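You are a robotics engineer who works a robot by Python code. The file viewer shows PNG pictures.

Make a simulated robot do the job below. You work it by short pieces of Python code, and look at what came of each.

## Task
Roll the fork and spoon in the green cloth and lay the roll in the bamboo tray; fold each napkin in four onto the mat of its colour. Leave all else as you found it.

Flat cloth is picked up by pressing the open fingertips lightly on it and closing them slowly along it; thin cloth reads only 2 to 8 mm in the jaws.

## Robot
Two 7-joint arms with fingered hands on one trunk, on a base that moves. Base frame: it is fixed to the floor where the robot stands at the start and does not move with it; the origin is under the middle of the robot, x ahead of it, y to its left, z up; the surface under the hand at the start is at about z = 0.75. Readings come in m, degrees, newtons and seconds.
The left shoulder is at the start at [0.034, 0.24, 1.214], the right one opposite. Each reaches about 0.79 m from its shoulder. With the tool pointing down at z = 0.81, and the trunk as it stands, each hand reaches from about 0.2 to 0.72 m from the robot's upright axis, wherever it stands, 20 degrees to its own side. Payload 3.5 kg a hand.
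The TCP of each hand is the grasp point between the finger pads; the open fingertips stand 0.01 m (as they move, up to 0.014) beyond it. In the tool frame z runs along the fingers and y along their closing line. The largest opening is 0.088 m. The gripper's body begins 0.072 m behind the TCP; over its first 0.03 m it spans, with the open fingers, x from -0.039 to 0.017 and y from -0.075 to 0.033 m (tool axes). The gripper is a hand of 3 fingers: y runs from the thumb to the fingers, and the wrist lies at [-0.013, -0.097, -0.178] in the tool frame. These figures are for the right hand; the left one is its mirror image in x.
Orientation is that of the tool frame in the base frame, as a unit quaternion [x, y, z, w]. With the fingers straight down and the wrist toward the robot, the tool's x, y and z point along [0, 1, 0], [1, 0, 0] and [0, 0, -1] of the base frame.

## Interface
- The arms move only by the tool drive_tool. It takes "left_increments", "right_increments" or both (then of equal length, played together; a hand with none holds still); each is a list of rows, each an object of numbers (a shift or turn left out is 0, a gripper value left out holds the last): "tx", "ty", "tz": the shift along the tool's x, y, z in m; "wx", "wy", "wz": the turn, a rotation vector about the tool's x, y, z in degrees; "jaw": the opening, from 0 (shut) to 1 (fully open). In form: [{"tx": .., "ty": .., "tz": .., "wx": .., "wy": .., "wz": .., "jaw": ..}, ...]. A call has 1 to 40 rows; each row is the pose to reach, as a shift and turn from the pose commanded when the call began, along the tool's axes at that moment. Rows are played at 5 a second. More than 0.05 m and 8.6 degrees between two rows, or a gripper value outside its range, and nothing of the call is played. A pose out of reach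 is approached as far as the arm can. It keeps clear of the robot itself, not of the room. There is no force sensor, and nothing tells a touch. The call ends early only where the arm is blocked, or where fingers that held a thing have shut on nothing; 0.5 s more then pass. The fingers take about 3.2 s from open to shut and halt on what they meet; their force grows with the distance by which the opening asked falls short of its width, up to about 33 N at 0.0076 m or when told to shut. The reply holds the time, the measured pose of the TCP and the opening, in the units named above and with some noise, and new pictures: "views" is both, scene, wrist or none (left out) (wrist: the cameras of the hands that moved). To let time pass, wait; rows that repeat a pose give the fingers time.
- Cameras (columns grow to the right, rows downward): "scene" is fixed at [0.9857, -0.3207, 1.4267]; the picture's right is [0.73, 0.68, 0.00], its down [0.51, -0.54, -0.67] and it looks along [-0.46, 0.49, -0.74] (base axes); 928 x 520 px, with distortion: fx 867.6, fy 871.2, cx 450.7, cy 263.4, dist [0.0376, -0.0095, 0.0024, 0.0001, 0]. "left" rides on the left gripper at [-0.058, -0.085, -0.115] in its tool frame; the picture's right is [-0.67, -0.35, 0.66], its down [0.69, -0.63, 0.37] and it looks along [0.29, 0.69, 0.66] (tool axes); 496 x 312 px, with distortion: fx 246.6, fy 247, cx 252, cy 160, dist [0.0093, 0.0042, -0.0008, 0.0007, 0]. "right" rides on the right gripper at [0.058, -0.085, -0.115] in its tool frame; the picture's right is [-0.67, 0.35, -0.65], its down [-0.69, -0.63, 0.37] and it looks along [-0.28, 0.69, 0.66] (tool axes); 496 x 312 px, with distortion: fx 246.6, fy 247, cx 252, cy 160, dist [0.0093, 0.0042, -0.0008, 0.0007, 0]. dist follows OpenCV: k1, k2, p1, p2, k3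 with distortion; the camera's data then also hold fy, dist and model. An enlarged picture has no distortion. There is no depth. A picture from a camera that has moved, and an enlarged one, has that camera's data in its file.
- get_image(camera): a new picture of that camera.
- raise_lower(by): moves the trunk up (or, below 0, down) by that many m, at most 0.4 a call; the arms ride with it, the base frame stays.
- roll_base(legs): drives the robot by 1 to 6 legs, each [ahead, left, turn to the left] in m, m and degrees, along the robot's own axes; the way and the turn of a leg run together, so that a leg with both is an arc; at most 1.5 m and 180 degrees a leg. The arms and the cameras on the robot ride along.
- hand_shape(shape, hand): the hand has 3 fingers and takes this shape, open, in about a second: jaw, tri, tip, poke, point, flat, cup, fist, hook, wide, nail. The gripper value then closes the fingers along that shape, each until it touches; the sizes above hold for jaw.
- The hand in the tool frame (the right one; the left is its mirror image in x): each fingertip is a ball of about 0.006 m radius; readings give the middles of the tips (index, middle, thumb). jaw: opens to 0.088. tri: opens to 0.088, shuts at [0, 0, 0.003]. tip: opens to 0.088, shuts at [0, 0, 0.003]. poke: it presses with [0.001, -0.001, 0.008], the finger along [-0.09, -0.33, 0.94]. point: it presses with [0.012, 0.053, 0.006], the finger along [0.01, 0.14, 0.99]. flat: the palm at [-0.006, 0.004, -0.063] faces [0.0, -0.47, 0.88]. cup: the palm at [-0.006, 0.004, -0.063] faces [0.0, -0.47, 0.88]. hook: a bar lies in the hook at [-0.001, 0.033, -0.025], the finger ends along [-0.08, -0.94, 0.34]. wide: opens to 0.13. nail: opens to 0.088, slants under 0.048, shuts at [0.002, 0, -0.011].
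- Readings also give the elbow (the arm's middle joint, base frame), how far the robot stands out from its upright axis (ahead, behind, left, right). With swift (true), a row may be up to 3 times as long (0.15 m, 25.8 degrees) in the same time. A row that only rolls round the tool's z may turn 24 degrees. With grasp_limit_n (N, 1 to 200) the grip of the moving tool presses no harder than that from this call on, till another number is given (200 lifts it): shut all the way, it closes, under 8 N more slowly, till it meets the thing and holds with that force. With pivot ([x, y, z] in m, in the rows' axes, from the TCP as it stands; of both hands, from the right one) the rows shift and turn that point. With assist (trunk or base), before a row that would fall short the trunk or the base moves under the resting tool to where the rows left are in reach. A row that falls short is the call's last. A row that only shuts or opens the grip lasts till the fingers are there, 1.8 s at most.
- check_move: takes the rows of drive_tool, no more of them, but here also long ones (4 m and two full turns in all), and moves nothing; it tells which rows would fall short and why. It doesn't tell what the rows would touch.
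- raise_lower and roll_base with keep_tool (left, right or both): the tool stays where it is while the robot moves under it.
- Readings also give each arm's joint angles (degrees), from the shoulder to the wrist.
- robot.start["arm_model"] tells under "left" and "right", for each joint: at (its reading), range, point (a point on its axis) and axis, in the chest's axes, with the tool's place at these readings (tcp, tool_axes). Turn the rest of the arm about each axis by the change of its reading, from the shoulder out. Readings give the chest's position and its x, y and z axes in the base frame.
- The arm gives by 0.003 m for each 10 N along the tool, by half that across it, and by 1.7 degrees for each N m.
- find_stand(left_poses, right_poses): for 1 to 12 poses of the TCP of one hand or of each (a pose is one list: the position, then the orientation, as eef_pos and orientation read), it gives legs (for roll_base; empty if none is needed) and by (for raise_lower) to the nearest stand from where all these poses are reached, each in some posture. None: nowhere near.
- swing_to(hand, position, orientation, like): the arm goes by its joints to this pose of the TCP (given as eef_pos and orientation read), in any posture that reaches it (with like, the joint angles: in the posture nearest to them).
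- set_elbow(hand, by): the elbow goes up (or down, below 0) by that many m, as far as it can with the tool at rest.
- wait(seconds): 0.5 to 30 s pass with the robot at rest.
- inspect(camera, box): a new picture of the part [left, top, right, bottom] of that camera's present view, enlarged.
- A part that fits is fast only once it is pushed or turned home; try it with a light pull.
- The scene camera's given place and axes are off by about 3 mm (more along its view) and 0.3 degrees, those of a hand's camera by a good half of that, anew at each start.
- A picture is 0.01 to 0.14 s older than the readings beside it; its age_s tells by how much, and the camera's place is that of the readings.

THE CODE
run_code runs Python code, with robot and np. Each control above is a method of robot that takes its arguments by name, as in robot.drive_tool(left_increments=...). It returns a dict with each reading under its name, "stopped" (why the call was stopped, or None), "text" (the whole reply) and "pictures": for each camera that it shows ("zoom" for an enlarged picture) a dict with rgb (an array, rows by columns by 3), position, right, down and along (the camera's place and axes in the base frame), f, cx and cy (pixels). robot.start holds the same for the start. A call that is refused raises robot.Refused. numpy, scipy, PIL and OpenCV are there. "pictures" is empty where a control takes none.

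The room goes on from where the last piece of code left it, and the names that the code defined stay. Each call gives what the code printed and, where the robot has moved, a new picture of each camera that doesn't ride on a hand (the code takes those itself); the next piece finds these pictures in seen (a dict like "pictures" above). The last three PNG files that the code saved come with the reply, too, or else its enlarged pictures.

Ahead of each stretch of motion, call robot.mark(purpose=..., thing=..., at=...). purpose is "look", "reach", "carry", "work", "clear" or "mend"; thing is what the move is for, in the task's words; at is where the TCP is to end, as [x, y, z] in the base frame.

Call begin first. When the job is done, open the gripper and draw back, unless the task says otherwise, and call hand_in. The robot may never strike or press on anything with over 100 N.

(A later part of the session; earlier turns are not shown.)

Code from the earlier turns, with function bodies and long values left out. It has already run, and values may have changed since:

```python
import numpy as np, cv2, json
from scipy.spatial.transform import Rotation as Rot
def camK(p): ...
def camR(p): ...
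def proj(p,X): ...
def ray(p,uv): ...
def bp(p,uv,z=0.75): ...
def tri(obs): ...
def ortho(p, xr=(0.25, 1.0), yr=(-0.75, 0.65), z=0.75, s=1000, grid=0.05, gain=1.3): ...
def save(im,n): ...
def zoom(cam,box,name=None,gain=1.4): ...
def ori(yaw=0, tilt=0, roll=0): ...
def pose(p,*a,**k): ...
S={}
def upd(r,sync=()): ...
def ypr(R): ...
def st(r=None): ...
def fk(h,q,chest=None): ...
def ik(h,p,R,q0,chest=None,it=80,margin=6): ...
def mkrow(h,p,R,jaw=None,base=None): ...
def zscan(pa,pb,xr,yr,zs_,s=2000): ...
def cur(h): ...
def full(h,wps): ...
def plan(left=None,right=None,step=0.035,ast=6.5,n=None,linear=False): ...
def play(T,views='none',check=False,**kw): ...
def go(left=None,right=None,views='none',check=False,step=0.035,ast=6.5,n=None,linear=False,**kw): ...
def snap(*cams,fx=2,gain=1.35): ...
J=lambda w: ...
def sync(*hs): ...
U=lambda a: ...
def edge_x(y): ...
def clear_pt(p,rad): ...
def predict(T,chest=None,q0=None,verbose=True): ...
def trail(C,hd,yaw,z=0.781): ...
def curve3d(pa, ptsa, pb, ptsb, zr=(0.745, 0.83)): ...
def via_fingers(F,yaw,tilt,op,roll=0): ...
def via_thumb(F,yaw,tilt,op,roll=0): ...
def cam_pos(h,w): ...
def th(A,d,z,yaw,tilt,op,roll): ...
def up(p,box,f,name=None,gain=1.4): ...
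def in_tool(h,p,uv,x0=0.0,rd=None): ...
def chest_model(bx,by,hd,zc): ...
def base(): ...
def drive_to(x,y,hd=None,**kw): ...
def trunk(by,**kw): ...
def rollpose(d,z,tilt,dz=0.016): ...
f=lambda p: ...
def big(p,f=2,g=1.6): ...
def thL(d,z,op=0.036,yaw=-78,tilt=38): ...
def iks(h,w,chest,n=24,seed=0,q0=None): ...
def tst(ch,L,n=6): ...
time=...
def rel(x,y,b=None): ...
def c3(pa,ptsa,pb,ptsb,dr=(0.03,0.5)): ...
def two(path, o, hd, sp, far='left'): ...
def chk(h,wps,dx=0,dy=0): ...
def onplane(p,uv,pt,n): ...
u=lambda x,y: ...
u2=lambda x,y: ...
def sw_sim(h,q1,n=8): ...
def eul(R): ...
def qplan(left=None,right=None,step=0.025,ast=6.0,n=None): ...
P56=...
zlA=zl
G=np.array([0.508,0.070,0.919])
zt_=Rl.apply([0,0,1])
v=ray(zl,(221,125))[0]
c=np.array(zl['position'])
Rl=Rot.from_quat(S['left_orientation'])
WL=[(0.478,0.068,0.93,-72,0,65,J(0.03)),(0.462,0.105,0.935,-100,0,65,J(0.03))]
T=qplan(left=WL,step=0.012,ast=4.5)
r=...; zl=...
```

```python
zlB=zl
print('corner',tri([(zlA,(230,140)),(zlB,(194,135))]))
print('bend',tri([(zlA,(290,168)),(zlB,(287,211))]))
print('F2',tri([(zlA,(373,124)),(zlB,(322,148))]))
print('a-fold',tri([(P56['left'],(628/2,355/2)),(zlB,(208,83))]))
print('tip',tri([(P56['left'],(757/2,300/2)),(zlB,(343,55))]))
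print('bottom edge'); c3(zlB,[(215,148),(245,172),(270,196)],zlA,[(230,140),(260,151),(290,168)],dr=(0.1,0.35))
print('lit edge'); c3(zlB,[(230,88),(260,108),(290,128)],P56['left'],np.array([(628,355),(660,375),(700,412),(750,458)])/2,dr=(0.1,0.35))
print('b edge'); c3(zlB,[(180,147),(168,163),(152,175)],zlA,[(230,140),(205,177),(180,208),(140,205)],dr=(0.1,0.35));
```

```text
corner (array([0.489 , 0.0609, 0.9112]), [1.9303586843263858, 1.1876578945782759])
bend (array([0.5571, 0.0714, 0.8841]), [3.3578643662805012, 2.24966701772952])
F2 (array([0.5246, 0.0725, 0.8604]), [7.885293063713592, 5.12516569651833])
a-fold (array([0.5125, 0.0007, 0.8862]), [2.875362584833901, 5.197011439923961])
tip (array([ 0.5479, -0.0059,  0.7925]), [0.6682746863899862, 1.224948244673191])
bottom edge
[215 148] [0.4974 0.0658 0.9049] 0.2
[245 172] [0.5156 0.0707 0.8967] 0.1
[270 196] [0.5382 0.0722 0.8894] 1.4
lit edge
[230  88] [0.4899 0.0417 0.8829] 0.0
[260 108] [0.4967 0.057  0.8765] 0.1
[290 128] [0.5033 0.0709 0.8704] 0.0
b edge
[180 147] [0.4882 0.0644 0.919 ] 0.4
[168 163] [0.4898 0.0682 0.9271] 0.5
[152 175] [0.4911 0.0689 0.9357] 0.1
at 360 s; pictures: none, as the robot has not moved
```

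```python
F=np.array([0.504,0.0565,0.9215]); zt_=ori(-62,0,65).apply([0,0,1])
WL=[(0.458,0.072,0.937,-78,0,65,J(0.028)),via_fingers(F-0.036*zt_,-62,0,0.028,65),via_fingers(F,-62,0,0.026,65)]
T=qplan(left=WL,step=0.01,ast=5); r=play(T,check=True)
if 'every row is in reach' in r['text']:
    robot.mark(purpose='reach',thing='yellow napkin',at=list(WL[-1][:3]))
    r=play(T); st(r)
    P=snap('left','scene'); P60=dict(P)
    zl=zoom('left',(220,150,350,260),'zl.png',2.2)
    print(proj(zl,np.array([0.489,0.061,0.911])))
```

```text
every row is in reach | rows 13
left [0.4938 0.0738 0.9215] ytr [-61.7   0.2  65.1] w 0.0264 err mm [ 1.3  1.5 -1.3] elb [0.339, 0.368, 1.051] q [79.1, 32.3, -80.5, 111.6, 35.0, -107.1, 55.8]
right [0.5411 0.0219 1.114 ] ytr [-13.9  10.2 -52. ] w 0.0001 err mm [ 1.1  1.9 -1. ] elb [0.277, -0.069, 1.251] q [124.2, 14.6, -95.1, 60.3, 107.8, -131.5, 94.4]
t 363.0 base [-0.0544, 0.1053, -6.4] chest [-0.0317, 0.107, 1.1264] trunk [-0.204, 0.25]
[200.5875  78.0189]
at 365 s; pictures: scene, left.png, zl.png
```

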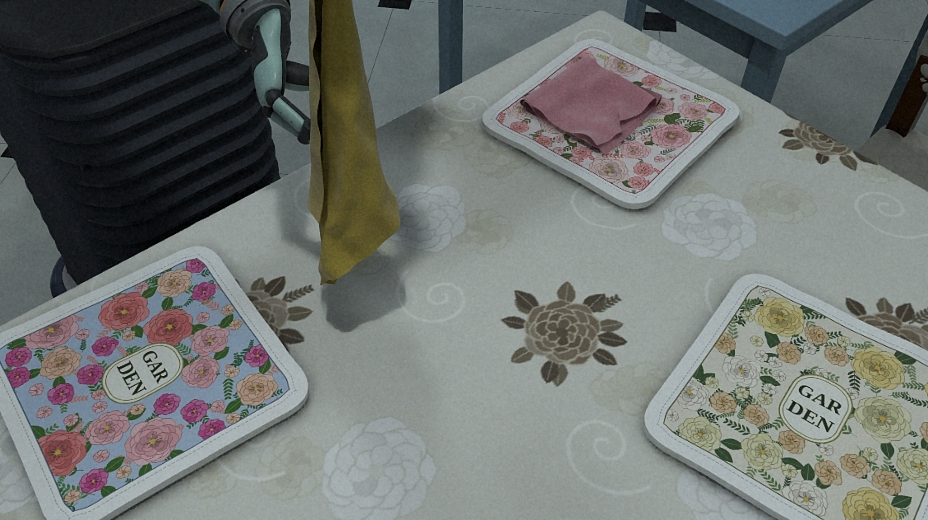

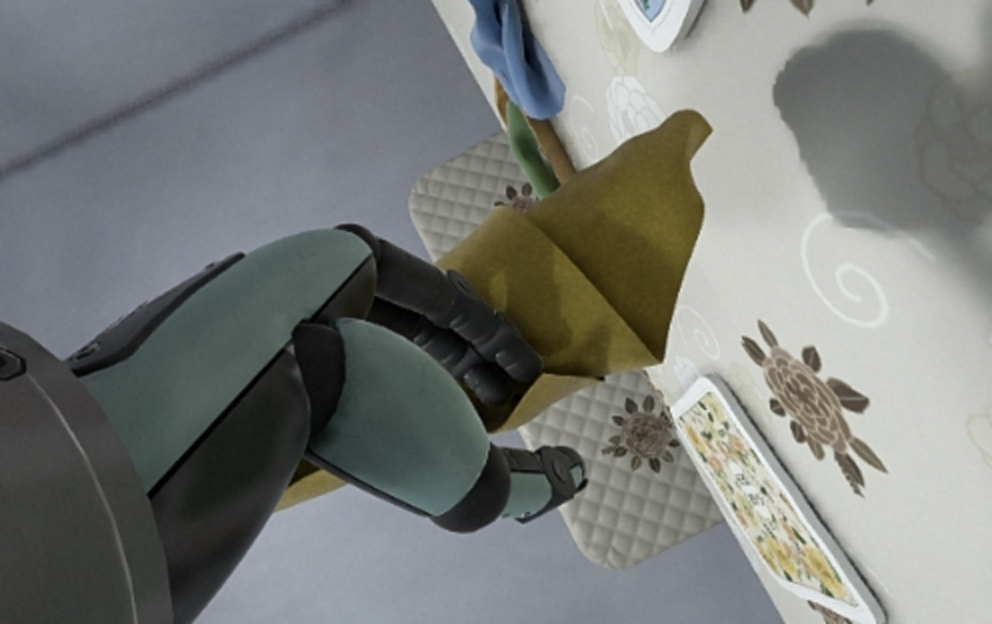

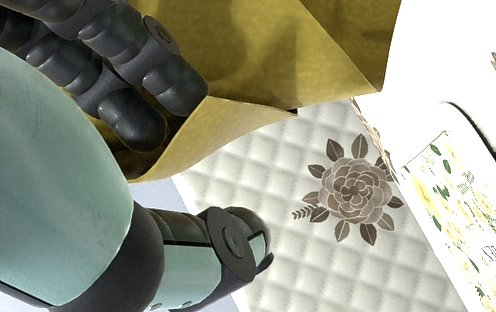

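```python
F2=F+np.array([0.003,0.004,-0.001])
WL=[via_fingers(F2,-64,0,0.012,65),via_fingers(F2,-64,0,0.0,65),via_fingers(F2,-64,0,0.0,65)]
r=go(left=WL,n=[4,3,3],grasp_limit_n=15); st(r)
P=snap('left','scene'); P61=dict(P)
zl=zoom('left',(220,150,350,260),'zl.png',2.2)
print(np.linalg.norm(np.array(S['left_eef_pos'])-np.array(S['right_eef_pos'])))
```

```text
left [0.5035 0.0665 0.9205] ytr [-63.6   0.1  65. ] w 0.0 err mm [ 1.7  1.5 -1.3] elb [0.341, 0.367, 1.057] q [80.3, 32.5, -81.3, 109.6, 33.4, -102.0, 53.7]
right [0.5413 0.0219 1.1141] ytr [-13.9  10.2 -52. ] w 0.0 err mm [ 1.3  1.9 -0.9] elb [0.277, -0.069, 1.251] q [124.3, 14.6, -95.1, 60.3, 107.9, -131.5, 94.4]
t 367.2 base [-0.0544, 0.1053, -6.4] chest [-0.0315, 0.1069, 1.1263] trunk [-0.204, 0.25]
0.20223491291070403
at 368 s; pictures: scene, left.png, zl.png
```

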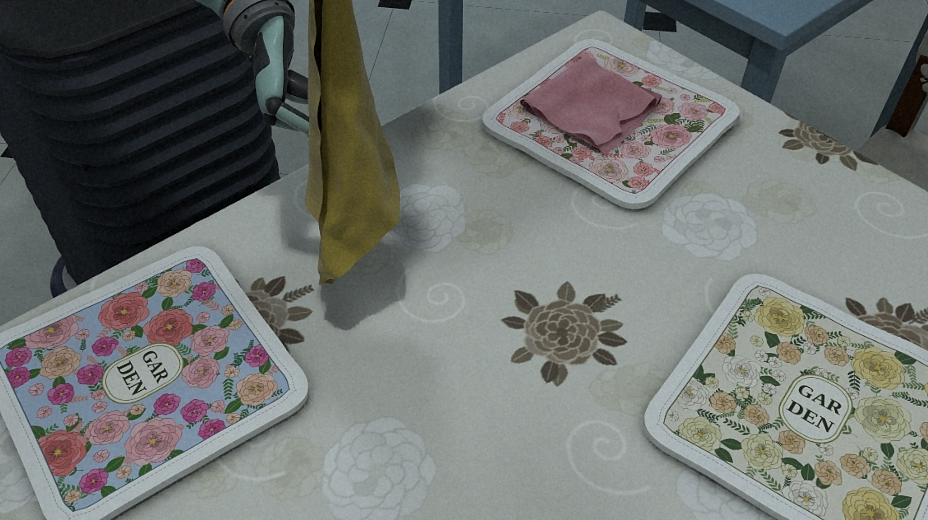

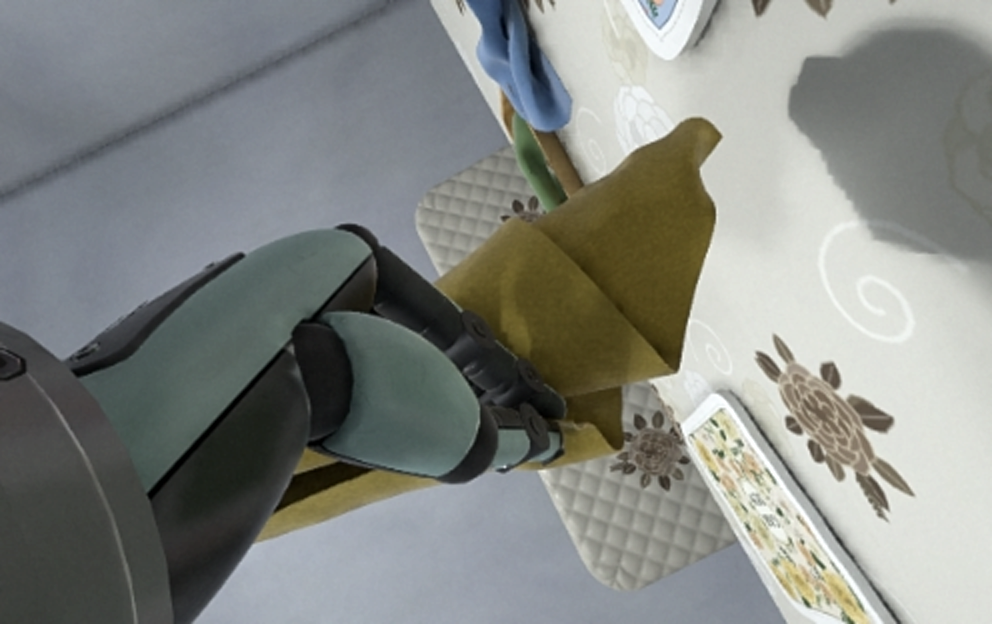

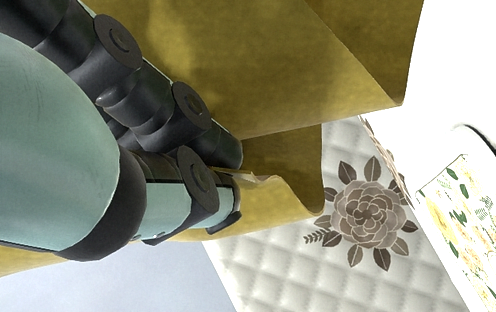

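```python
def two(path,o,hd,sp,far='left',rn=5,rf=5):
    # path rows: (u,z,tilt toward +u of the fingers,[jaw]); o: near hand's xy at u=0; rn, rf: lean of near/far fingers away from the robot
    WL=[];WR=[]
    for w in path:
        u,z,t=w[:3]; j=w[3] if len(w)>3 else 0
        n=np.array(o)+u*U(hd+90); f=n+sp*U(hd)
        l,r_=(f,n) if far=='left' else (n,f); rl,rr=(rf,rn) if far=='left' else (rn,rf)
        WL.append((*l,z,hd-90,-t,rl,j)); WR.append((*r_,z,hd+90,t,-rr,j))
    return WL,WR
O=np.array([0.320,0.105]); hd=-6
wl,wr=two([(0.082,1.035,0)],O,hd,0.20,'right',8,35)
WL=[(0.415,0.125,0.945,-78,0,40,0)]+wl; WR=[(0.54,0.085,1.085,35,5,-46,0)]+wr
T=qplan(left=WL,right=WR,step=0.018,ast=4.5); print(np.linalg.norm(T['left'][:,:3]-T['right'][:,:3],axis=1).round(3))
predict(T); r=play(T,check=True)
print(min(np.linalg.norm(cam_pos('left',a)-cam_pos('right',b)) for a,b in zip(T['left'],T['right'])))
def hand_pts(h,w):
    R=ori(*w[3:6]); s=1 if h=='right' else -1
    L=np.array([[0,0,0],[0,0.02,-0.04],[0,-0.03,-0.04],[-0.01*s,-0.02,-0.085],[-0.012*s,-0.06,-0.13],[-0.013*s,-0.097,-0.178],[0.058*s,-0.085,-0.115]])
    return np.array(w[:3])+R.apply(L),np.array([0.012,0.02,0.02,0.045,0.045,0.055,0.022])
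def hgap(T):
    g=[]
    for a,b in zip(T['left'],T['right']):
        pa,ra=hand_pts('left',a); pb,rb=hand_pts('right',b); g.append((np.linalg.norm(pa[:,None]-pb[None],axis=2)-ra[:,None]-rb[None]).min())
    return np.round(g,3)
print(hgap(T))
```

```text
[0.202 0.201 0.2   0.199 0.197 0.196 0.195 0.194 0.193 0.192 0.192 0.192
 0.191 0.19  0.188 0.187 0.187 0.187 0.189 0.191 0.195 0.2  ]
left min clear 0.211 row 0 elb [0.344 0.377 1.059] ikerr 0.0000 elbow angle 112..137 qend [ 93.  82. -66. 133. 128. -61.  -6.] elb end [0.243 0.559 1.208]
right min clear 0.356 row 21 elb [ 0.302 -0.18   1.172] ikerr 0.0000 elbow angle 64..92 qend [102.  30. -72.  84.  87. -57.  -2.] elb end [ 0.302 -0.18   1.172]
every row is in reach | rows 22
0.17365732256194097
[0.113 0.103 0.092 0.081 0.071 0.061 0.053 0.045 0.039 0.035 0.034 0.034
 0.03  0.027 0.026 0.026 0.029 0.034 0.041 0.05  0.061 0.071]
at 368 s; pictures: scene
```

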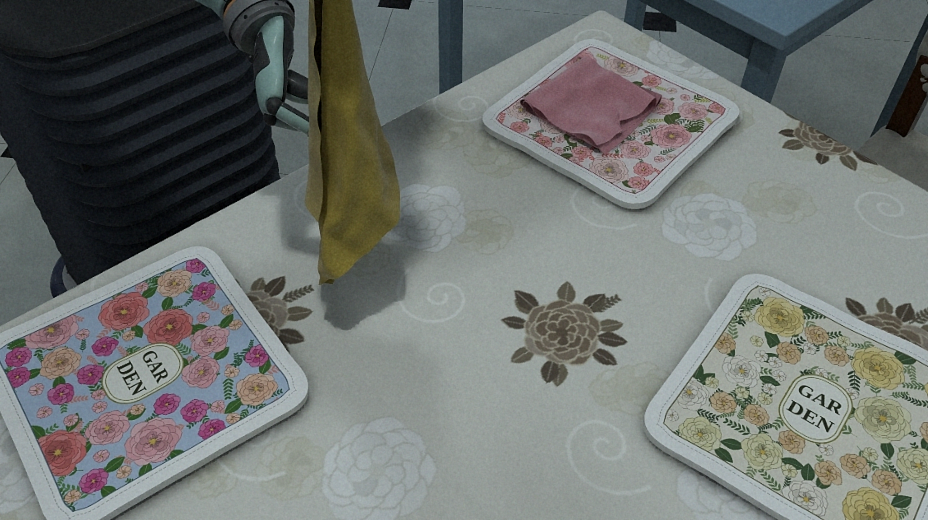

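```python
WL=[(0.42,0.135,0.935,-82,0,40,0)]+wl; WR=[(0.54,0.08,1.08,56,3,-44,0)]+wr
T=qplan(left=WL,right=WR,step=0.018,ast=5); print(np.linalg.norm(T['left'][:,:3]-T['right'][:,:3],axis=1).round(3)); print(hgap(T))
predict(T); r=play(T,check=True)
if 'every row is in reach' in r['text'] and hgap(T).min()>0.035:
    robot.mark(purpose='work',thing='yellow napkin',at=list(WL[-1][:3]))
    r=play(T); st(r); time.sleep(2)
    P=snap('right','left','scene'); P62=dict(P)
```

```text
[0.202 0.202 0.202 0.201 0.201 0.2   0.199 0.198 0.197 0.197 0.196 0.196
 0.196 0.196 0.196 0.193 0.19  0.187 0.185 0.185 0.187 0.192 0.2  ]
[0.111 0.098 0.085 0.074 0.065 0.058 0.054 0.053 0.053 0.055 0.058 0.064
 0.068 0.071 0.071 0.068 0.065 0.061 0.059 0.058 0.06  0.065 0.071]
left min clear 0.209 row 0 elb [0.344 0.376 1.06 ] ikerr 0.0001 elbow angle 112..136 qend [101.  84. -75. 133. 129. -56.  -9.] elb end [0.237 0.557 1.226]
right min clear 0.357 row 22 elb [ 0.302 -0.18   1.173] ikerr 0.0000 elbow angle 66..97 qend [103.  30. -72.  84.  87. -56.  -2.] elb end [ 0.302 -0.18   1.173]
every row is in reach | rows 23
left [0.3297 0.1883 1.0335] ytr [-96.    0.2   7.9] w 0.0 err mm [ 1.1  1.7 -1.5] elb [0.233, 0.558, 1.224] q [99.6, 83.9, -73.4, 133.2, 129.5, -57.0, -9.2]
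right [0.5283 0.1671 1.0333] ytr [ 84.2  -0.3 -35. ] w 0.0001 err mm [ 0.8  1.5 -1.7] elb [0.299, -0.178, 1.172] q [102.3, 29.5, -71.4, 84.2, 87.0, -57.2, -2.4]
t 373.1 base [-0.0544, 0.1053, -6.4] chest [-0.0318, 0.1072, 1.1262] trunk [-0.204, 0.25]
at 375 s; pictures: scene, right.png, left.png
```

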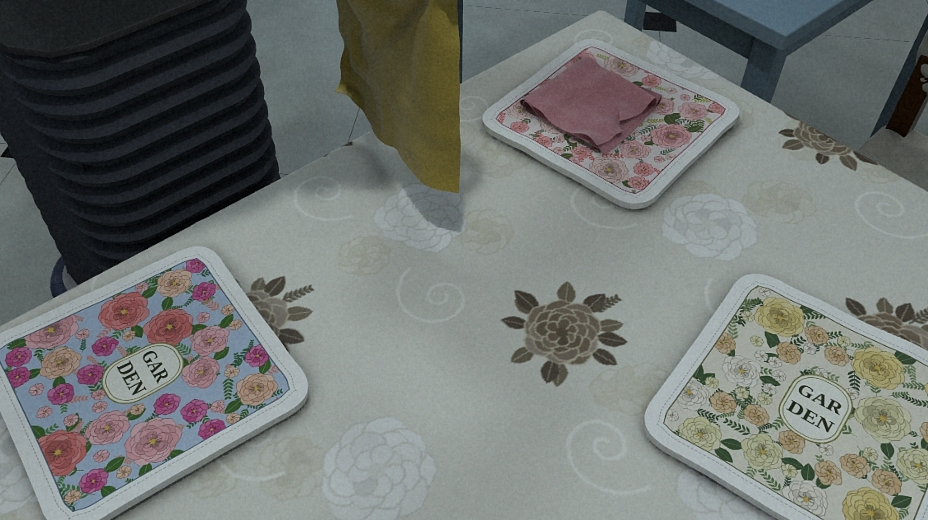

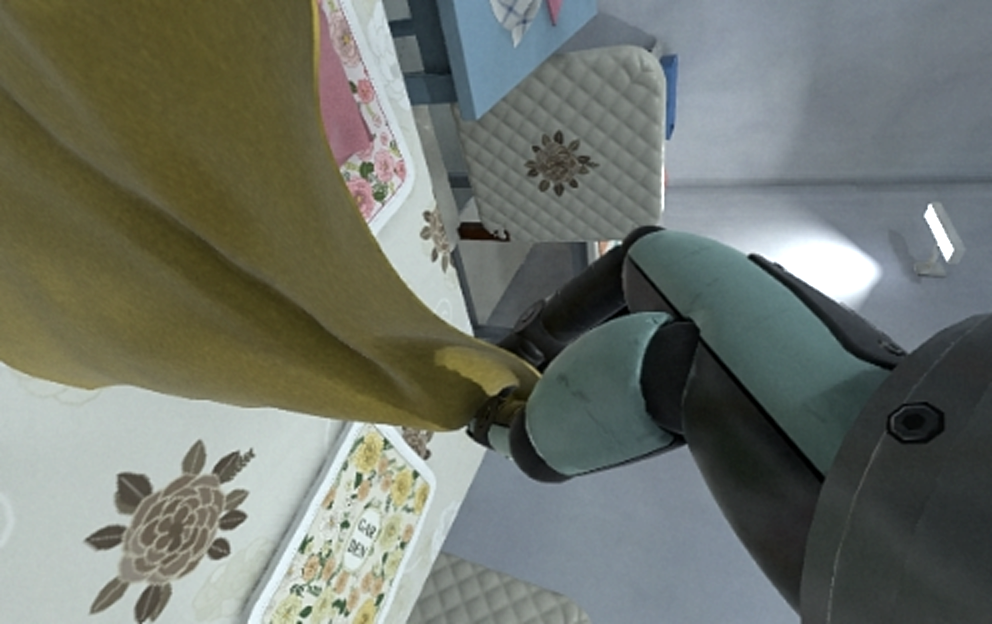

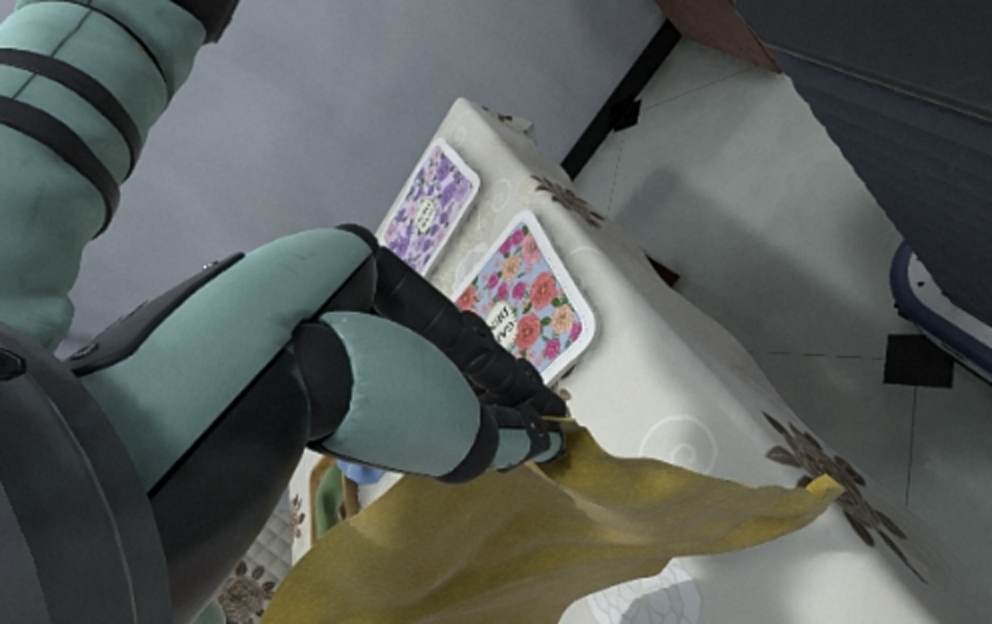

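```python
zs=zoom('scene',(300,0,500,210),'zs.png',2.2)
zl=zoom('left',(330,200,450,312),'zl.png',2.0)
print('top'); c3(P['right'],np.array([(470,335),(420,300),(380,250),(340,175),(320,100),(318,5)])/2,P['left'],np.array([(500,470),(420,477),(370,505),(320,538),(290,570),(268,615)])/2,dr=(0.05,0.3))
print(S['left_eef_pos'],S['right_eef_pos'])
```

```text
top
[235. 168.] [0.475  0.1527 1.0504] 0.1
[210. 150.] [0.4601 0.1468 1.0472] 0.2
[190. 125.] [0.4485 0.146  1.0444] 0.2
[170.  88.] [0.4363 0.1482 1.0414] 0.3
[160.  50.] [0.4265 0.1516 1.0409] 0.1
[159.   2.] [0.4165 0.1567 1.0429] 0.2
[0.3297, 0.1883, 1.0335] [0.5283, 0.1671, 1.0333]
at 375 s; pictures: zs.png, zl.png
```

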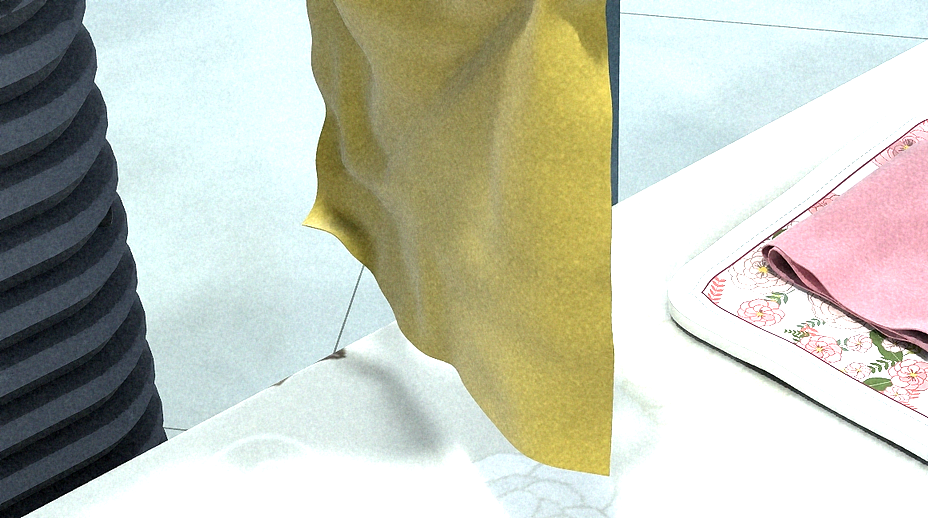

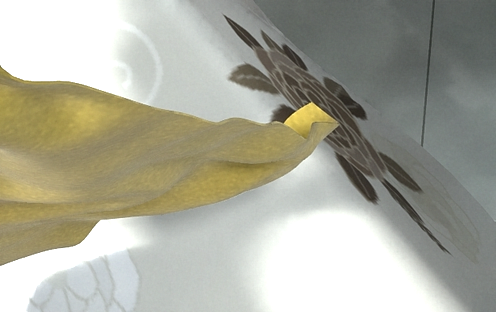

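```python
print(tri([(zl,(311,102)),(zs,(303,224))]))
c3(zl,[(335,128),(300,162),(250,192),(180,210),(100,222),(80,244),(30,254)],zs,[(303,224),(330,233),(372,272),(400,330),(425,354),(455,367),(490,418),(525,457),(565,468),(609,475)],dr=(0.2,0.5))
for z in (0.79,0.80,0.81): print(bp(zs,(609,475),z))
print(proj(P['right'],bp(zs,(609,475),0.80))*2)
```

```text
(array([0.3206, 0.1939, 0.8046]), [5.586051522035908, 4.625463009924578])
[335 128] [0.3254 0.2052 0.7933] 0.3
[300 162] [0.3471 0.2044 0.788 ] 0.5
[250 192] [0.3771 0.1964 0.7729] 0.4
[180 210] [0.406  0.1845 0.7822] 0.2
[100 222] [0.4346 0.1698 0.8022] 0.4
[ 80 244] [0.4529 0.1692 0.7985] 0.3
[ 30 254] [0.478  0.1572 0.8036] 0.4
[0.531  0.1764 0.79  ]
[0.5381 0.1686 0.8   ]
[0.5452 0.1608 0.81  ]
[ 67.3162 342.6736]
at 375 s; pictures: none, as the robot has not moved
```

```python
WL,WR=two([(0.082,0.992,0),(0.045,0.974,3),(0.0,0.957,6),(-0.042,0.921,8),(-0.072,0.877,4)],O,hd,0.207,'right',8,35)
T=plan(left=WL,right=WR,step=0.014); predict(T); r=play(T,check=True); print(hgap(T).min())
if 'every row is in reach' in r['text']:
    robot.mark(purpose='work',thing='yellow napkin',at=list(WL[-1][:3]))
    r=play(T); st(r)
    P=snap('right','left','scene'); P63=dict(P)
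    zs=zoom('scene',(200,90,500,290),'zs.png',1.8)
```

```text
left min clear 0.258 row 18 elb [0.35  0.393 1.133] ikerr 0.0003 elbow angle 121..135 qend [ 93.  42. -87. 121.  80. -53.  28.] elb end [0.35  0.393 1.133]
right min clear 0.219 row 18 elb [ 0.242 -0.308  1.072] ikerr 0.0003 elbow angle 83..97 qend [ 76.  49. -72.  97.  78. -35. -26.] elb end [ 0.242 -0.308  1.072]
every row is in reach | rows 19
0.074
left [0.3142 0.0347 0.8764] ytr [-96.   -3.9   8. ] w 0.0 err mm [ 1.7  1.3 -0.6] elb [0.347, 0.395, 1.139] q [94.0, 42.8, -88.3, 121.0, 80.2, -51.3, 28.2]
right [0.5199 0.0134 0.8765] ytr [ 84.1   3.9 -34.9] w 0.0001 err mm [ 1.6  1.6 -0.5] elb [0.241, -0.307, 1.073] q [76.0, 49.0, -72.1, 96.7, 77.2, -35.6, -24.7]
t 379.6 base [-0.0544, 0.1053, -6.4] chest [-0.0314, 0.1058, 1.1253] trunk [-0.204, 0.25]
at 380 s; pictures: scene, right.png, left.png, zs.png
```

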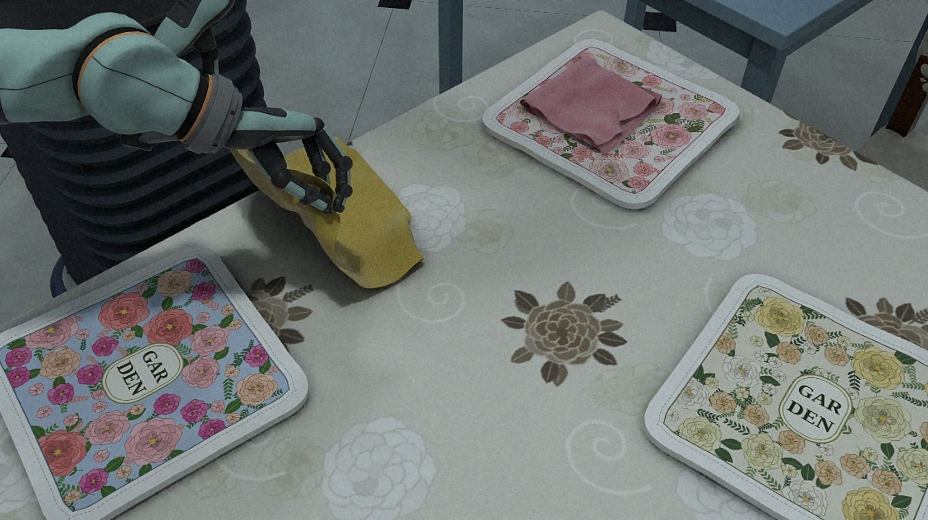

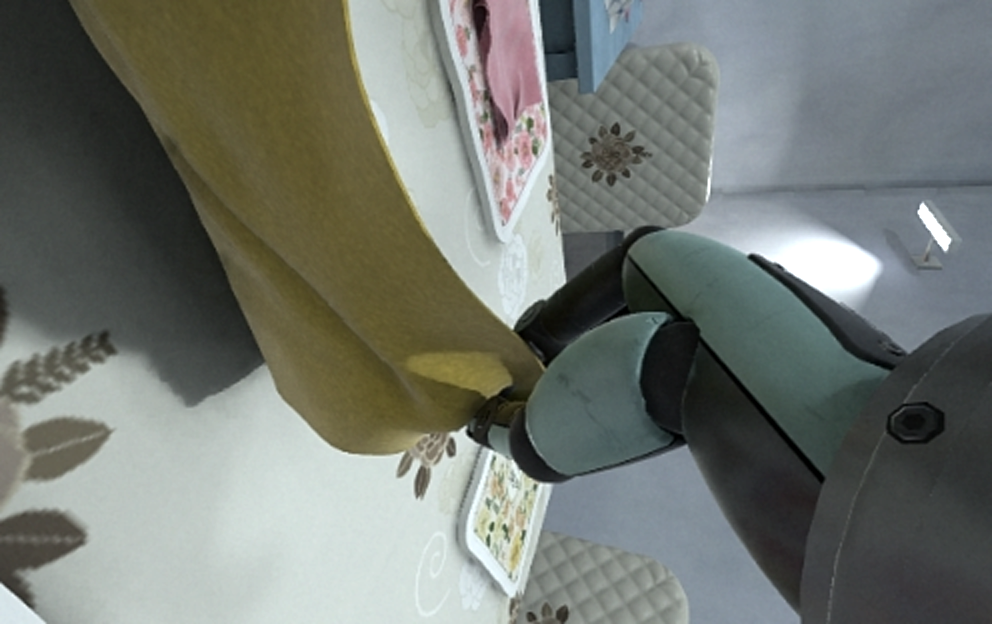

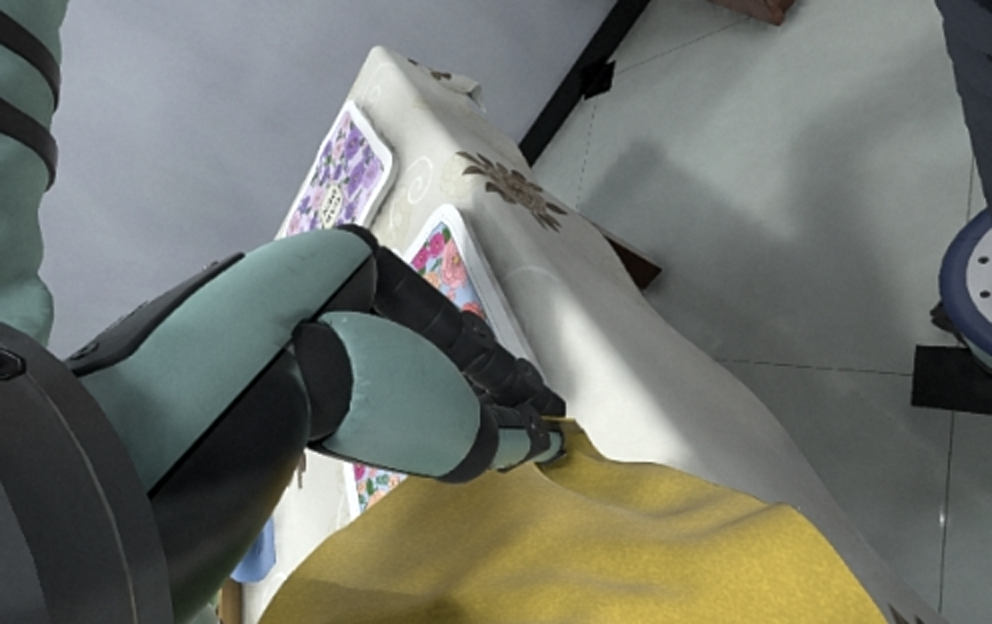

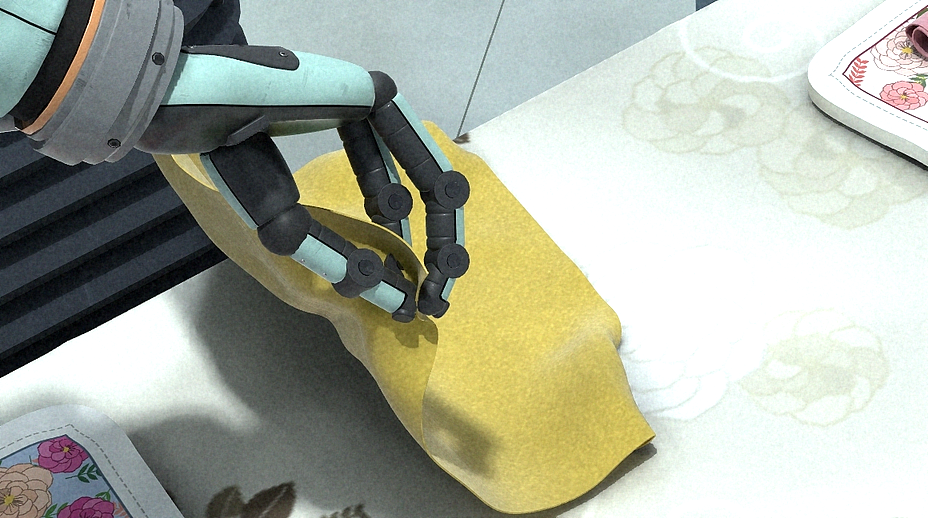

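```python
for uv,z in [((655,437),0.757),((630,385),0.753),((620,325),0.757),((590,282),0.752),((550,233),0.752),((500,180),0.752),((475,155),0.753),((430,122),0.752),((600,485),0.754),((550,510),0.757)]: print(uv,bp(zs,uv,z).round(4))
save(ortho(P['scene'],(0.25,0.62),(-0.08,0.3),z=0.753,s=2000),'o.png')
```

```text
(655, 437) [0.5488 0.1042 0.757 ]
(630, 385) [0.5184 0.1203 0.753 ]
(620, 325) [0.4937 0.1395 0.757 ]
(590, 282) [0.4621 0.1527 0.752 ]
(550, 233) [0.4271 0.1624 0.752 ]
(500, 180) [0.3854 0.1714 0.752 ]
(475, 155) [0.3655 0.1746 0.753 ]
(430, 122) [0.3322 0.1769 0.752 ]
(600, 485) [0.5489 0.0729 0.754 ]
(550, 510) [0.5458 0.0487 0.757 ]
at 380 s; pictures: o.png
```

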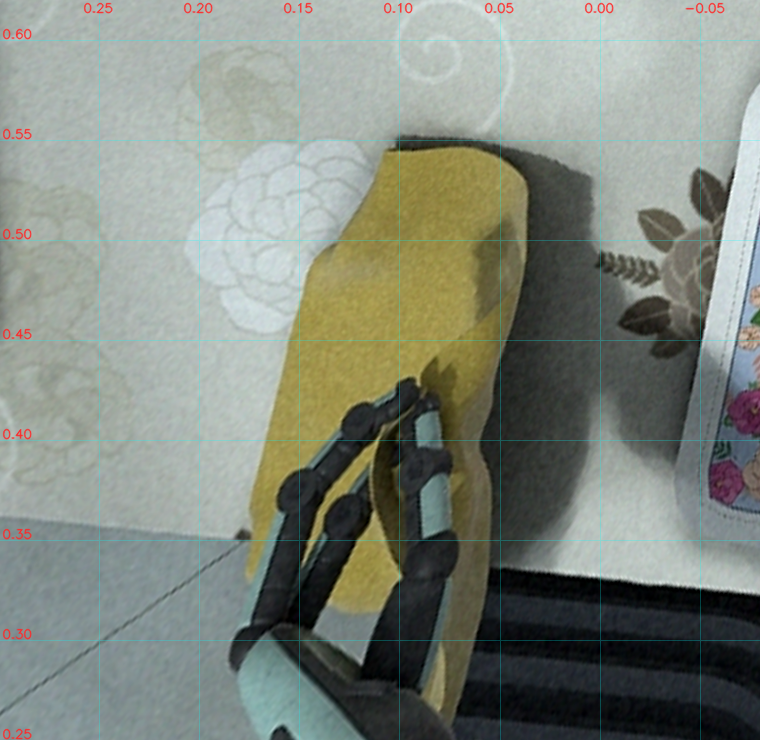

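```python
z2=zoom('scene',(350,190,450,300),'zs.png',1.8)
z3=zoom('right',(100,150,240,250),'zr.png',2.2)
```

```text
at 380 s; pictures: zs.png, zr.png
```

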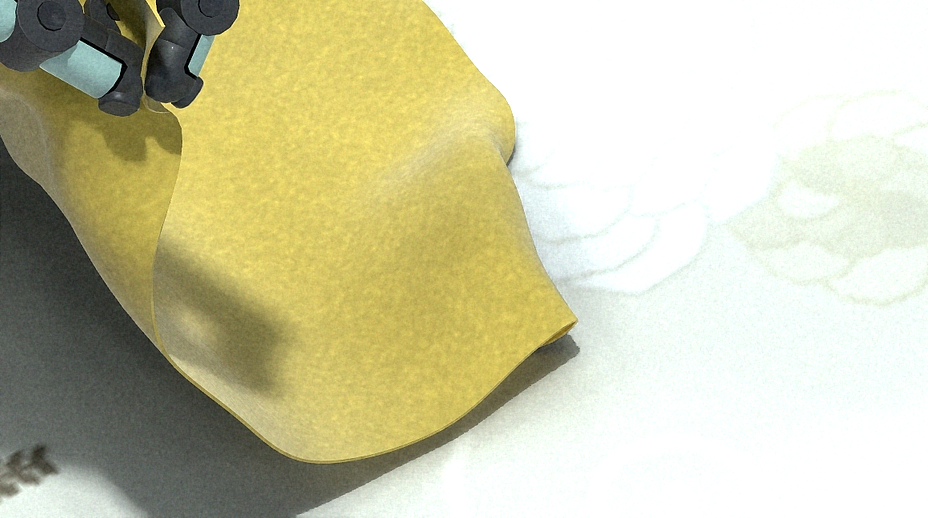

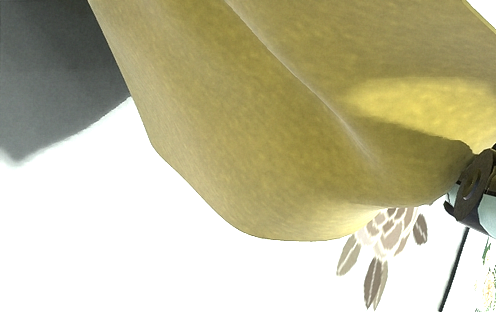

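```python
WL,WR=two([(-0.02,0.94,3),(0.05,1.0,0),(0.125,1.025,0)],O,hd,0.209,'right',8,35)
T=plan(left=WL,right=WR,step=0.02); predict(T); r=play(T,check=True); print(hgap(T).min())
if 'every row is in reach' in r['text']:
    robot.mark(purpose='mend',thing='yellow napkin',at=list(WL[-1][:3]))
    r=play(T); st(r); time.sleep(2)
    P=snap('right','left','scene'); P64=dict(P)
    zs=zoom('scene',(340,0,540,210),'zs.png',2.2)
```

```text
left min clear 0.270 row 0 elb [0.348 0.402 1.149] ikerr 0.0000 elbow angle 123..134 qend [ 97.  92. -75. 134. 135. -57. -21.] elb end [0.201 0.582 1.223]
right min clear 0.232 row 0 elb [ 0.248 -0.304  1.077] ikerr 0.0003 elbow angle 74..97 qend [103.  21. -71.  74.  86. -56.  -5.] elb end [ 0.307 -0.133  1.161]
every row is in reach | rows 14
0.078
left [0.3348 0.2316 1.0236] ytr [-95.7   0.1   8. ] w 0.0 err mm [ 1.7  2.3 -1.4] elb [0.197, 0.584, 1.221] q [95.5, 92.1, -73.5, 133.6, 134.9, -57.4, -20.3]
right [0.5418 0.2094 1.0243] ytr [ 84.4  -0.  -35.1] w 0.0001 err mm [ 0.9  1.9 -0.7] elb [0.303, -0.133, 1.164] q [103.2, 20.8, -71.4, 73.6, 86.4, -55.7, -5.5]
t 383.8 base [-0.0544, 0.1053, -6.4] chest [-0.032, 0.1077, 1.1264] trunk [-0.204, 0.25]
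at 386 s; pictures: scene, right.png, left.png, zs.png
```

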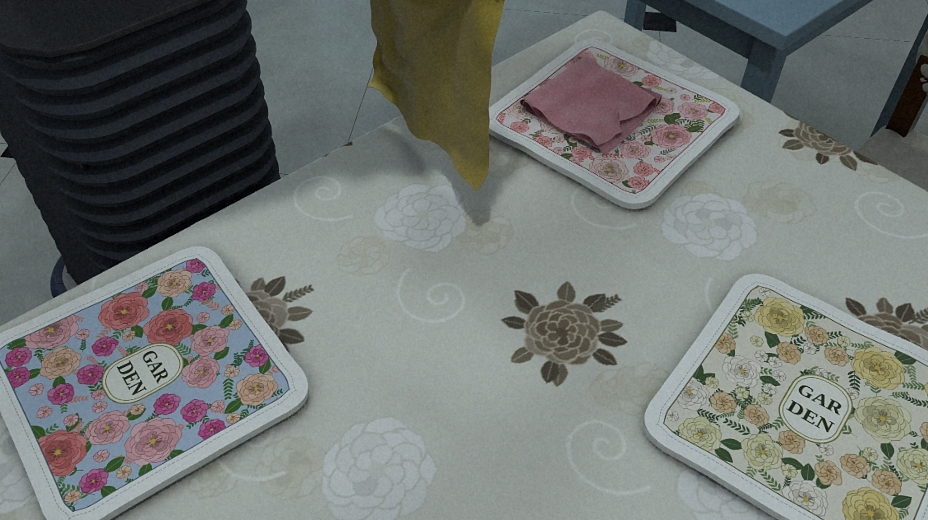

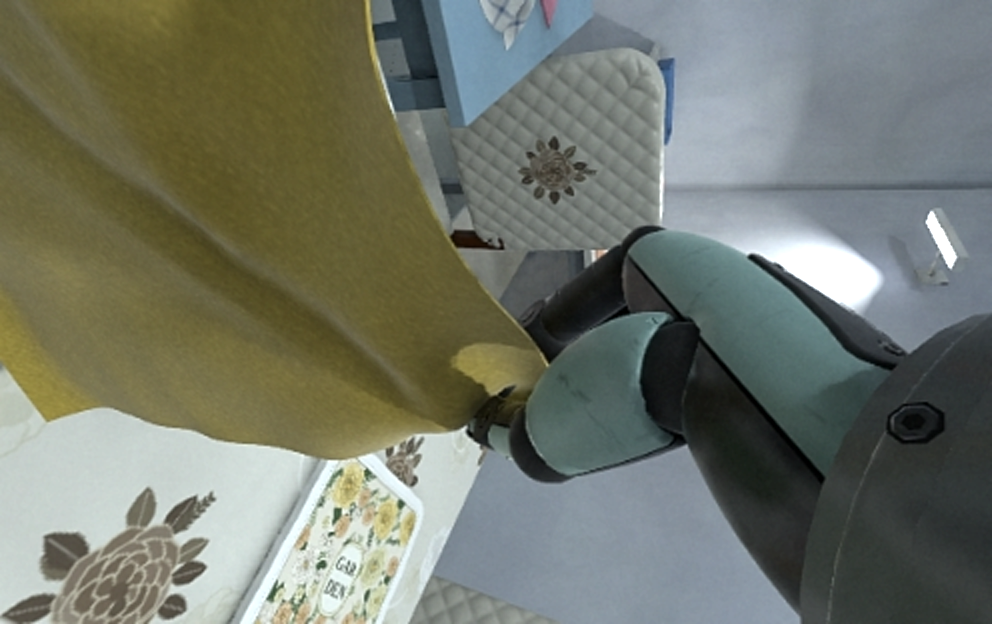

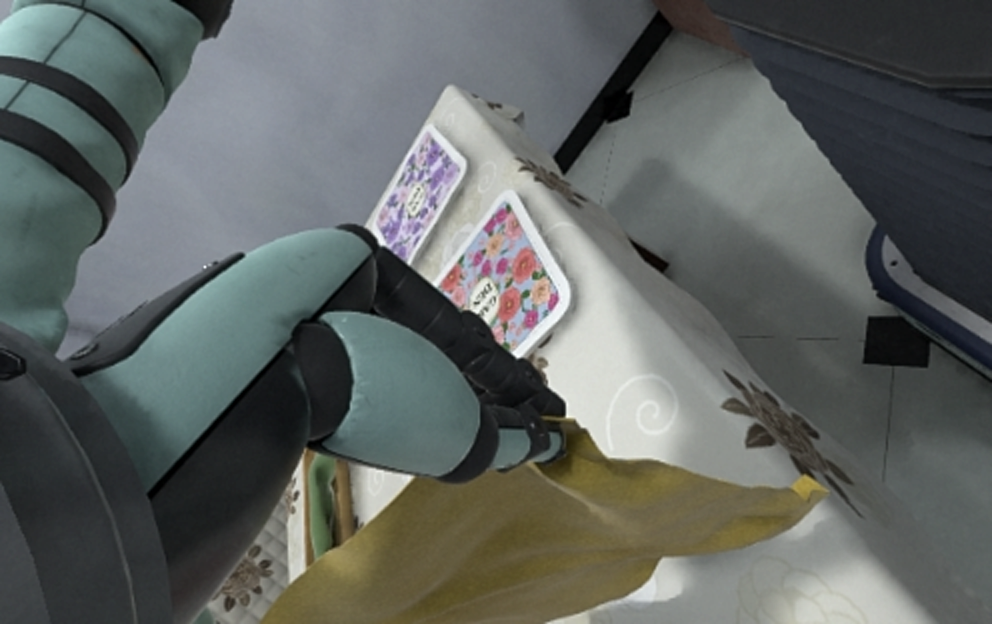

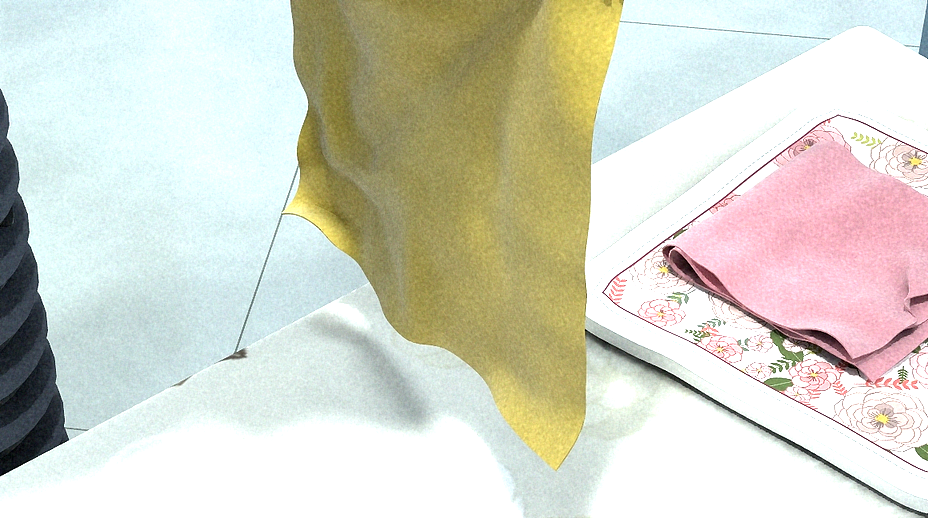

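```python
print(tri([(zs,(556,470)),(P['right'],(47/2,420/2))]))
O=np.array([0.319,0.10])
WL,WR=two([(-0.06,1.015,0),(-0.098,0.995,0),(-0.075,0.980,-1),(-0.04,0.971,-3),(0.002,0.955,-6),(0.042,0.921,-8),(0.072,0.877,-4)],O,hd,0.209,'right',8,32)
T=plan(left=WL,right=WR,step=[0.022,0.012,0.009,0.012,0.014,0.014,0.014],n=[1,5,3,1,1,1,1]); predict(T); r=play(T,check=True); print(hgap(T).min())
if 'every row is in reach' in r['text']:
    robot.mark(purpose='work',thing='yellow napkin',at=list(WL[-1][:3]))
    r=play(T); st(r)
    P=snap('right','left','scene'); P65=dict(P)
    zs=zoom('scene',(230,40,560,330),'zs.png',1.8)
```

```text
(array([0.5607, 0.1753, 0.8143]), [5.711594549070644, 3.718847992016261])
left min clear 0.244 row 33 elb [0.269 0.546 1.143] ikerr 0.0003 elbow angle 120..134 qend [ 81.  74. -86. 132.  92. -35.  -9.] elb end [0.269 0.546 1.143]
right min clear 0.235 row 33 elb [ 0.298 -0.172  1.079] ikerr 0.0003 elbow angle 78..100 qend [ 87.  24. -76.  78.  72. -50.  -4.] elb end [ 0.298 -0.172  1.079]
every row is in reach | rows 34
0.071
left [0.328  0.1735 0.876 ] ytr [-96.    4.3   8. ] w 0.0 err mm [ 1.5  1.9 -1. ] elb [0.265, 0.547, 1.146] q [80.9, 74.1, -86.4, 132.0, 92.1, -34.4, -10.4]
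right [0.5351 0.1511 0.8756] ytr [ 84.2  -4.2 -32.1] w 0.0001 err mm [ 0.7  1.3 -1.4] elb [0.296, -0.172, 1.08] q [87.3, 23.4, -76.5, 78.1, 71.5, -49.6, -3.6]
t 393.8 base [-0.0544, 0.1053, -6.4] chest [-0.032, 0.1073, 1.1267] trunk [-0.204, 0.25]
at 394 s; pictures: scene, right.png, left.png, zs.png
```

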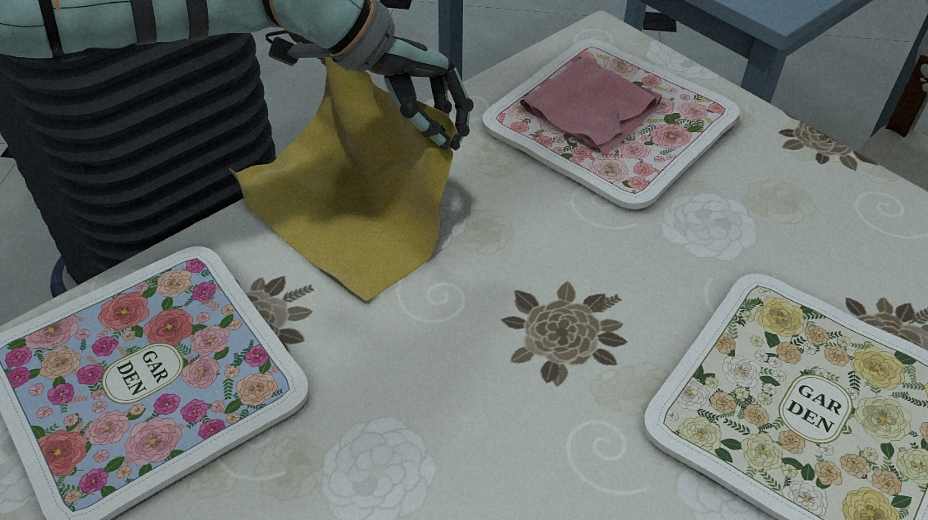

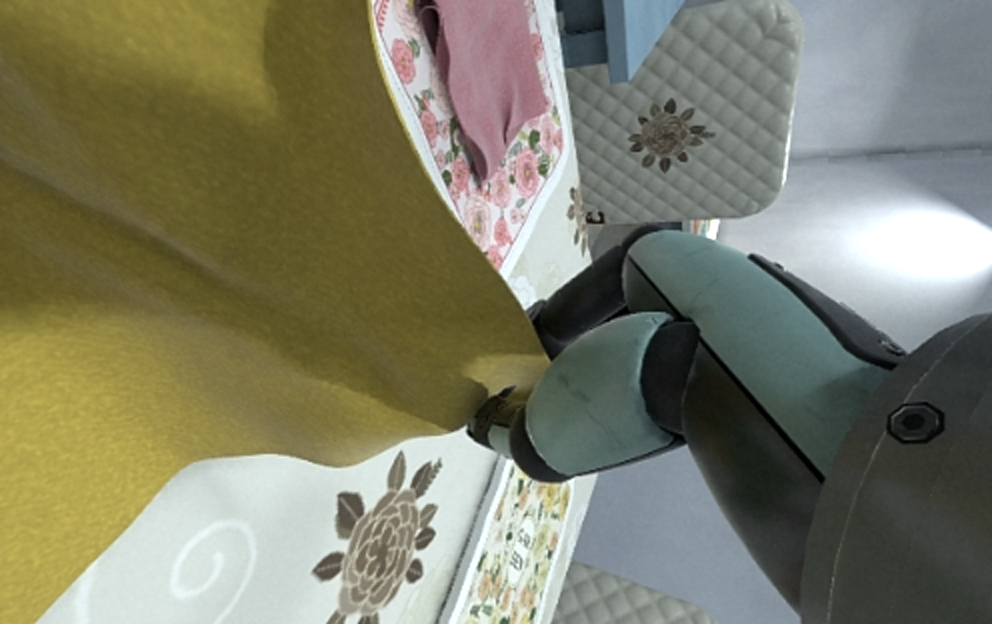

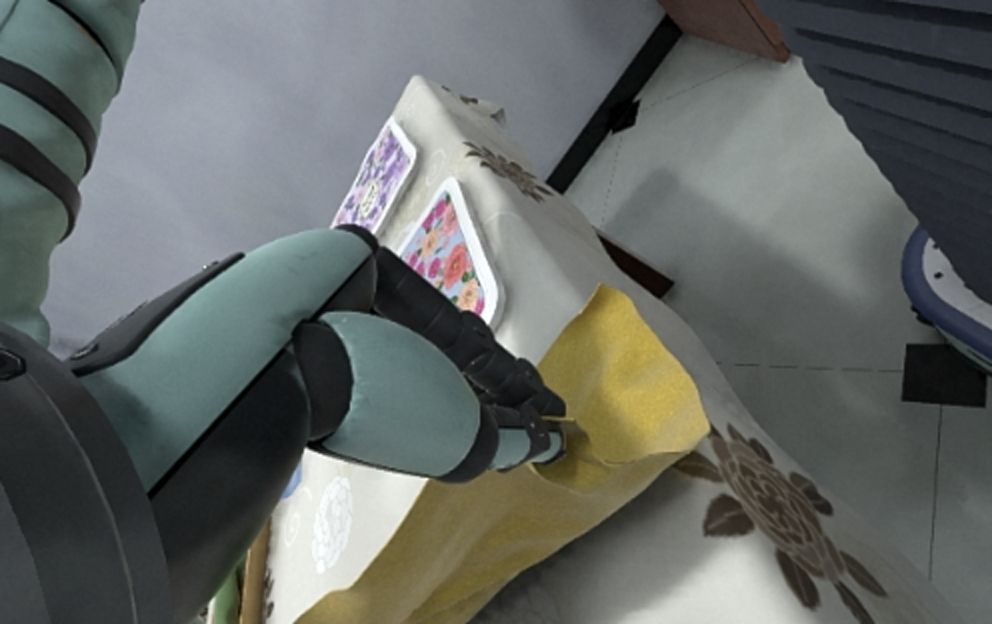

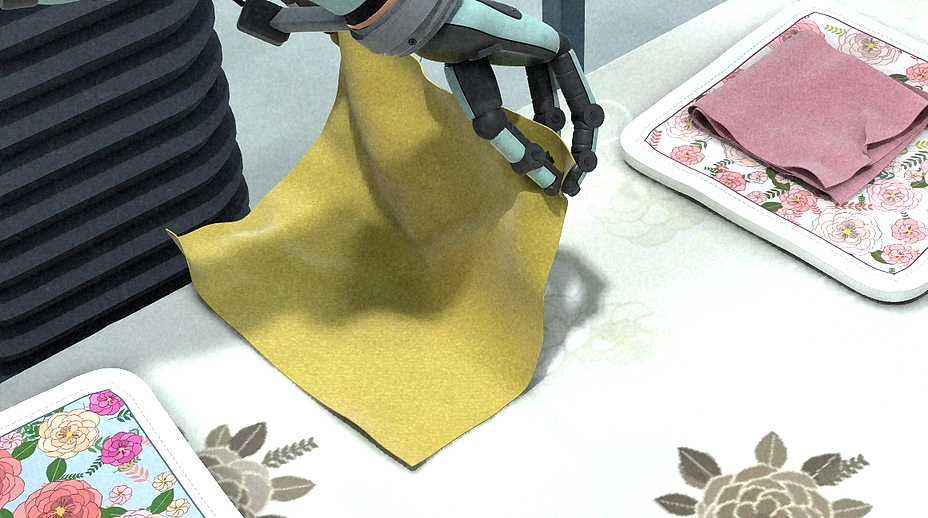

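```python
for uv,z in [((414,467),0.755),((350,422),0.754),((280,370),0.752),((230,328),0.752),((195,290),0.753),((470,430),0.752),((520,395),0.752)]: print(uv,bp(zs,uv,z).round(4))
print(tri([(zs,(165,229)),(P['left'],(600/2,283/2))]))
zr=zoom('right',(190,150,290,240),'zr.png',2.2)
z2=zoom('scene',(400,90,490,170),'zs2.png',2.0)
```

```text
(414, 467) [0.5465 0.0258 0.755 ]
(350, 422) [0.4947 0.0241 0.754 ]
(280, 370) [0.4323 0.0241 0.752 ]
(230, 328) [0.3832 0.0258 0.752 ]
(195, 290) [0.3422 0.0314 0.753 ]
(470, 430) [0.5479 0.068  0.752 ]
(520, 395) [0.5499 0.107  0.752 ]
(array([0.3016, 0.0459, 0.7676]), [4.744785842069169, 2.347450150859384])
at 394 s; pictures: zr.png, zs2.png
```

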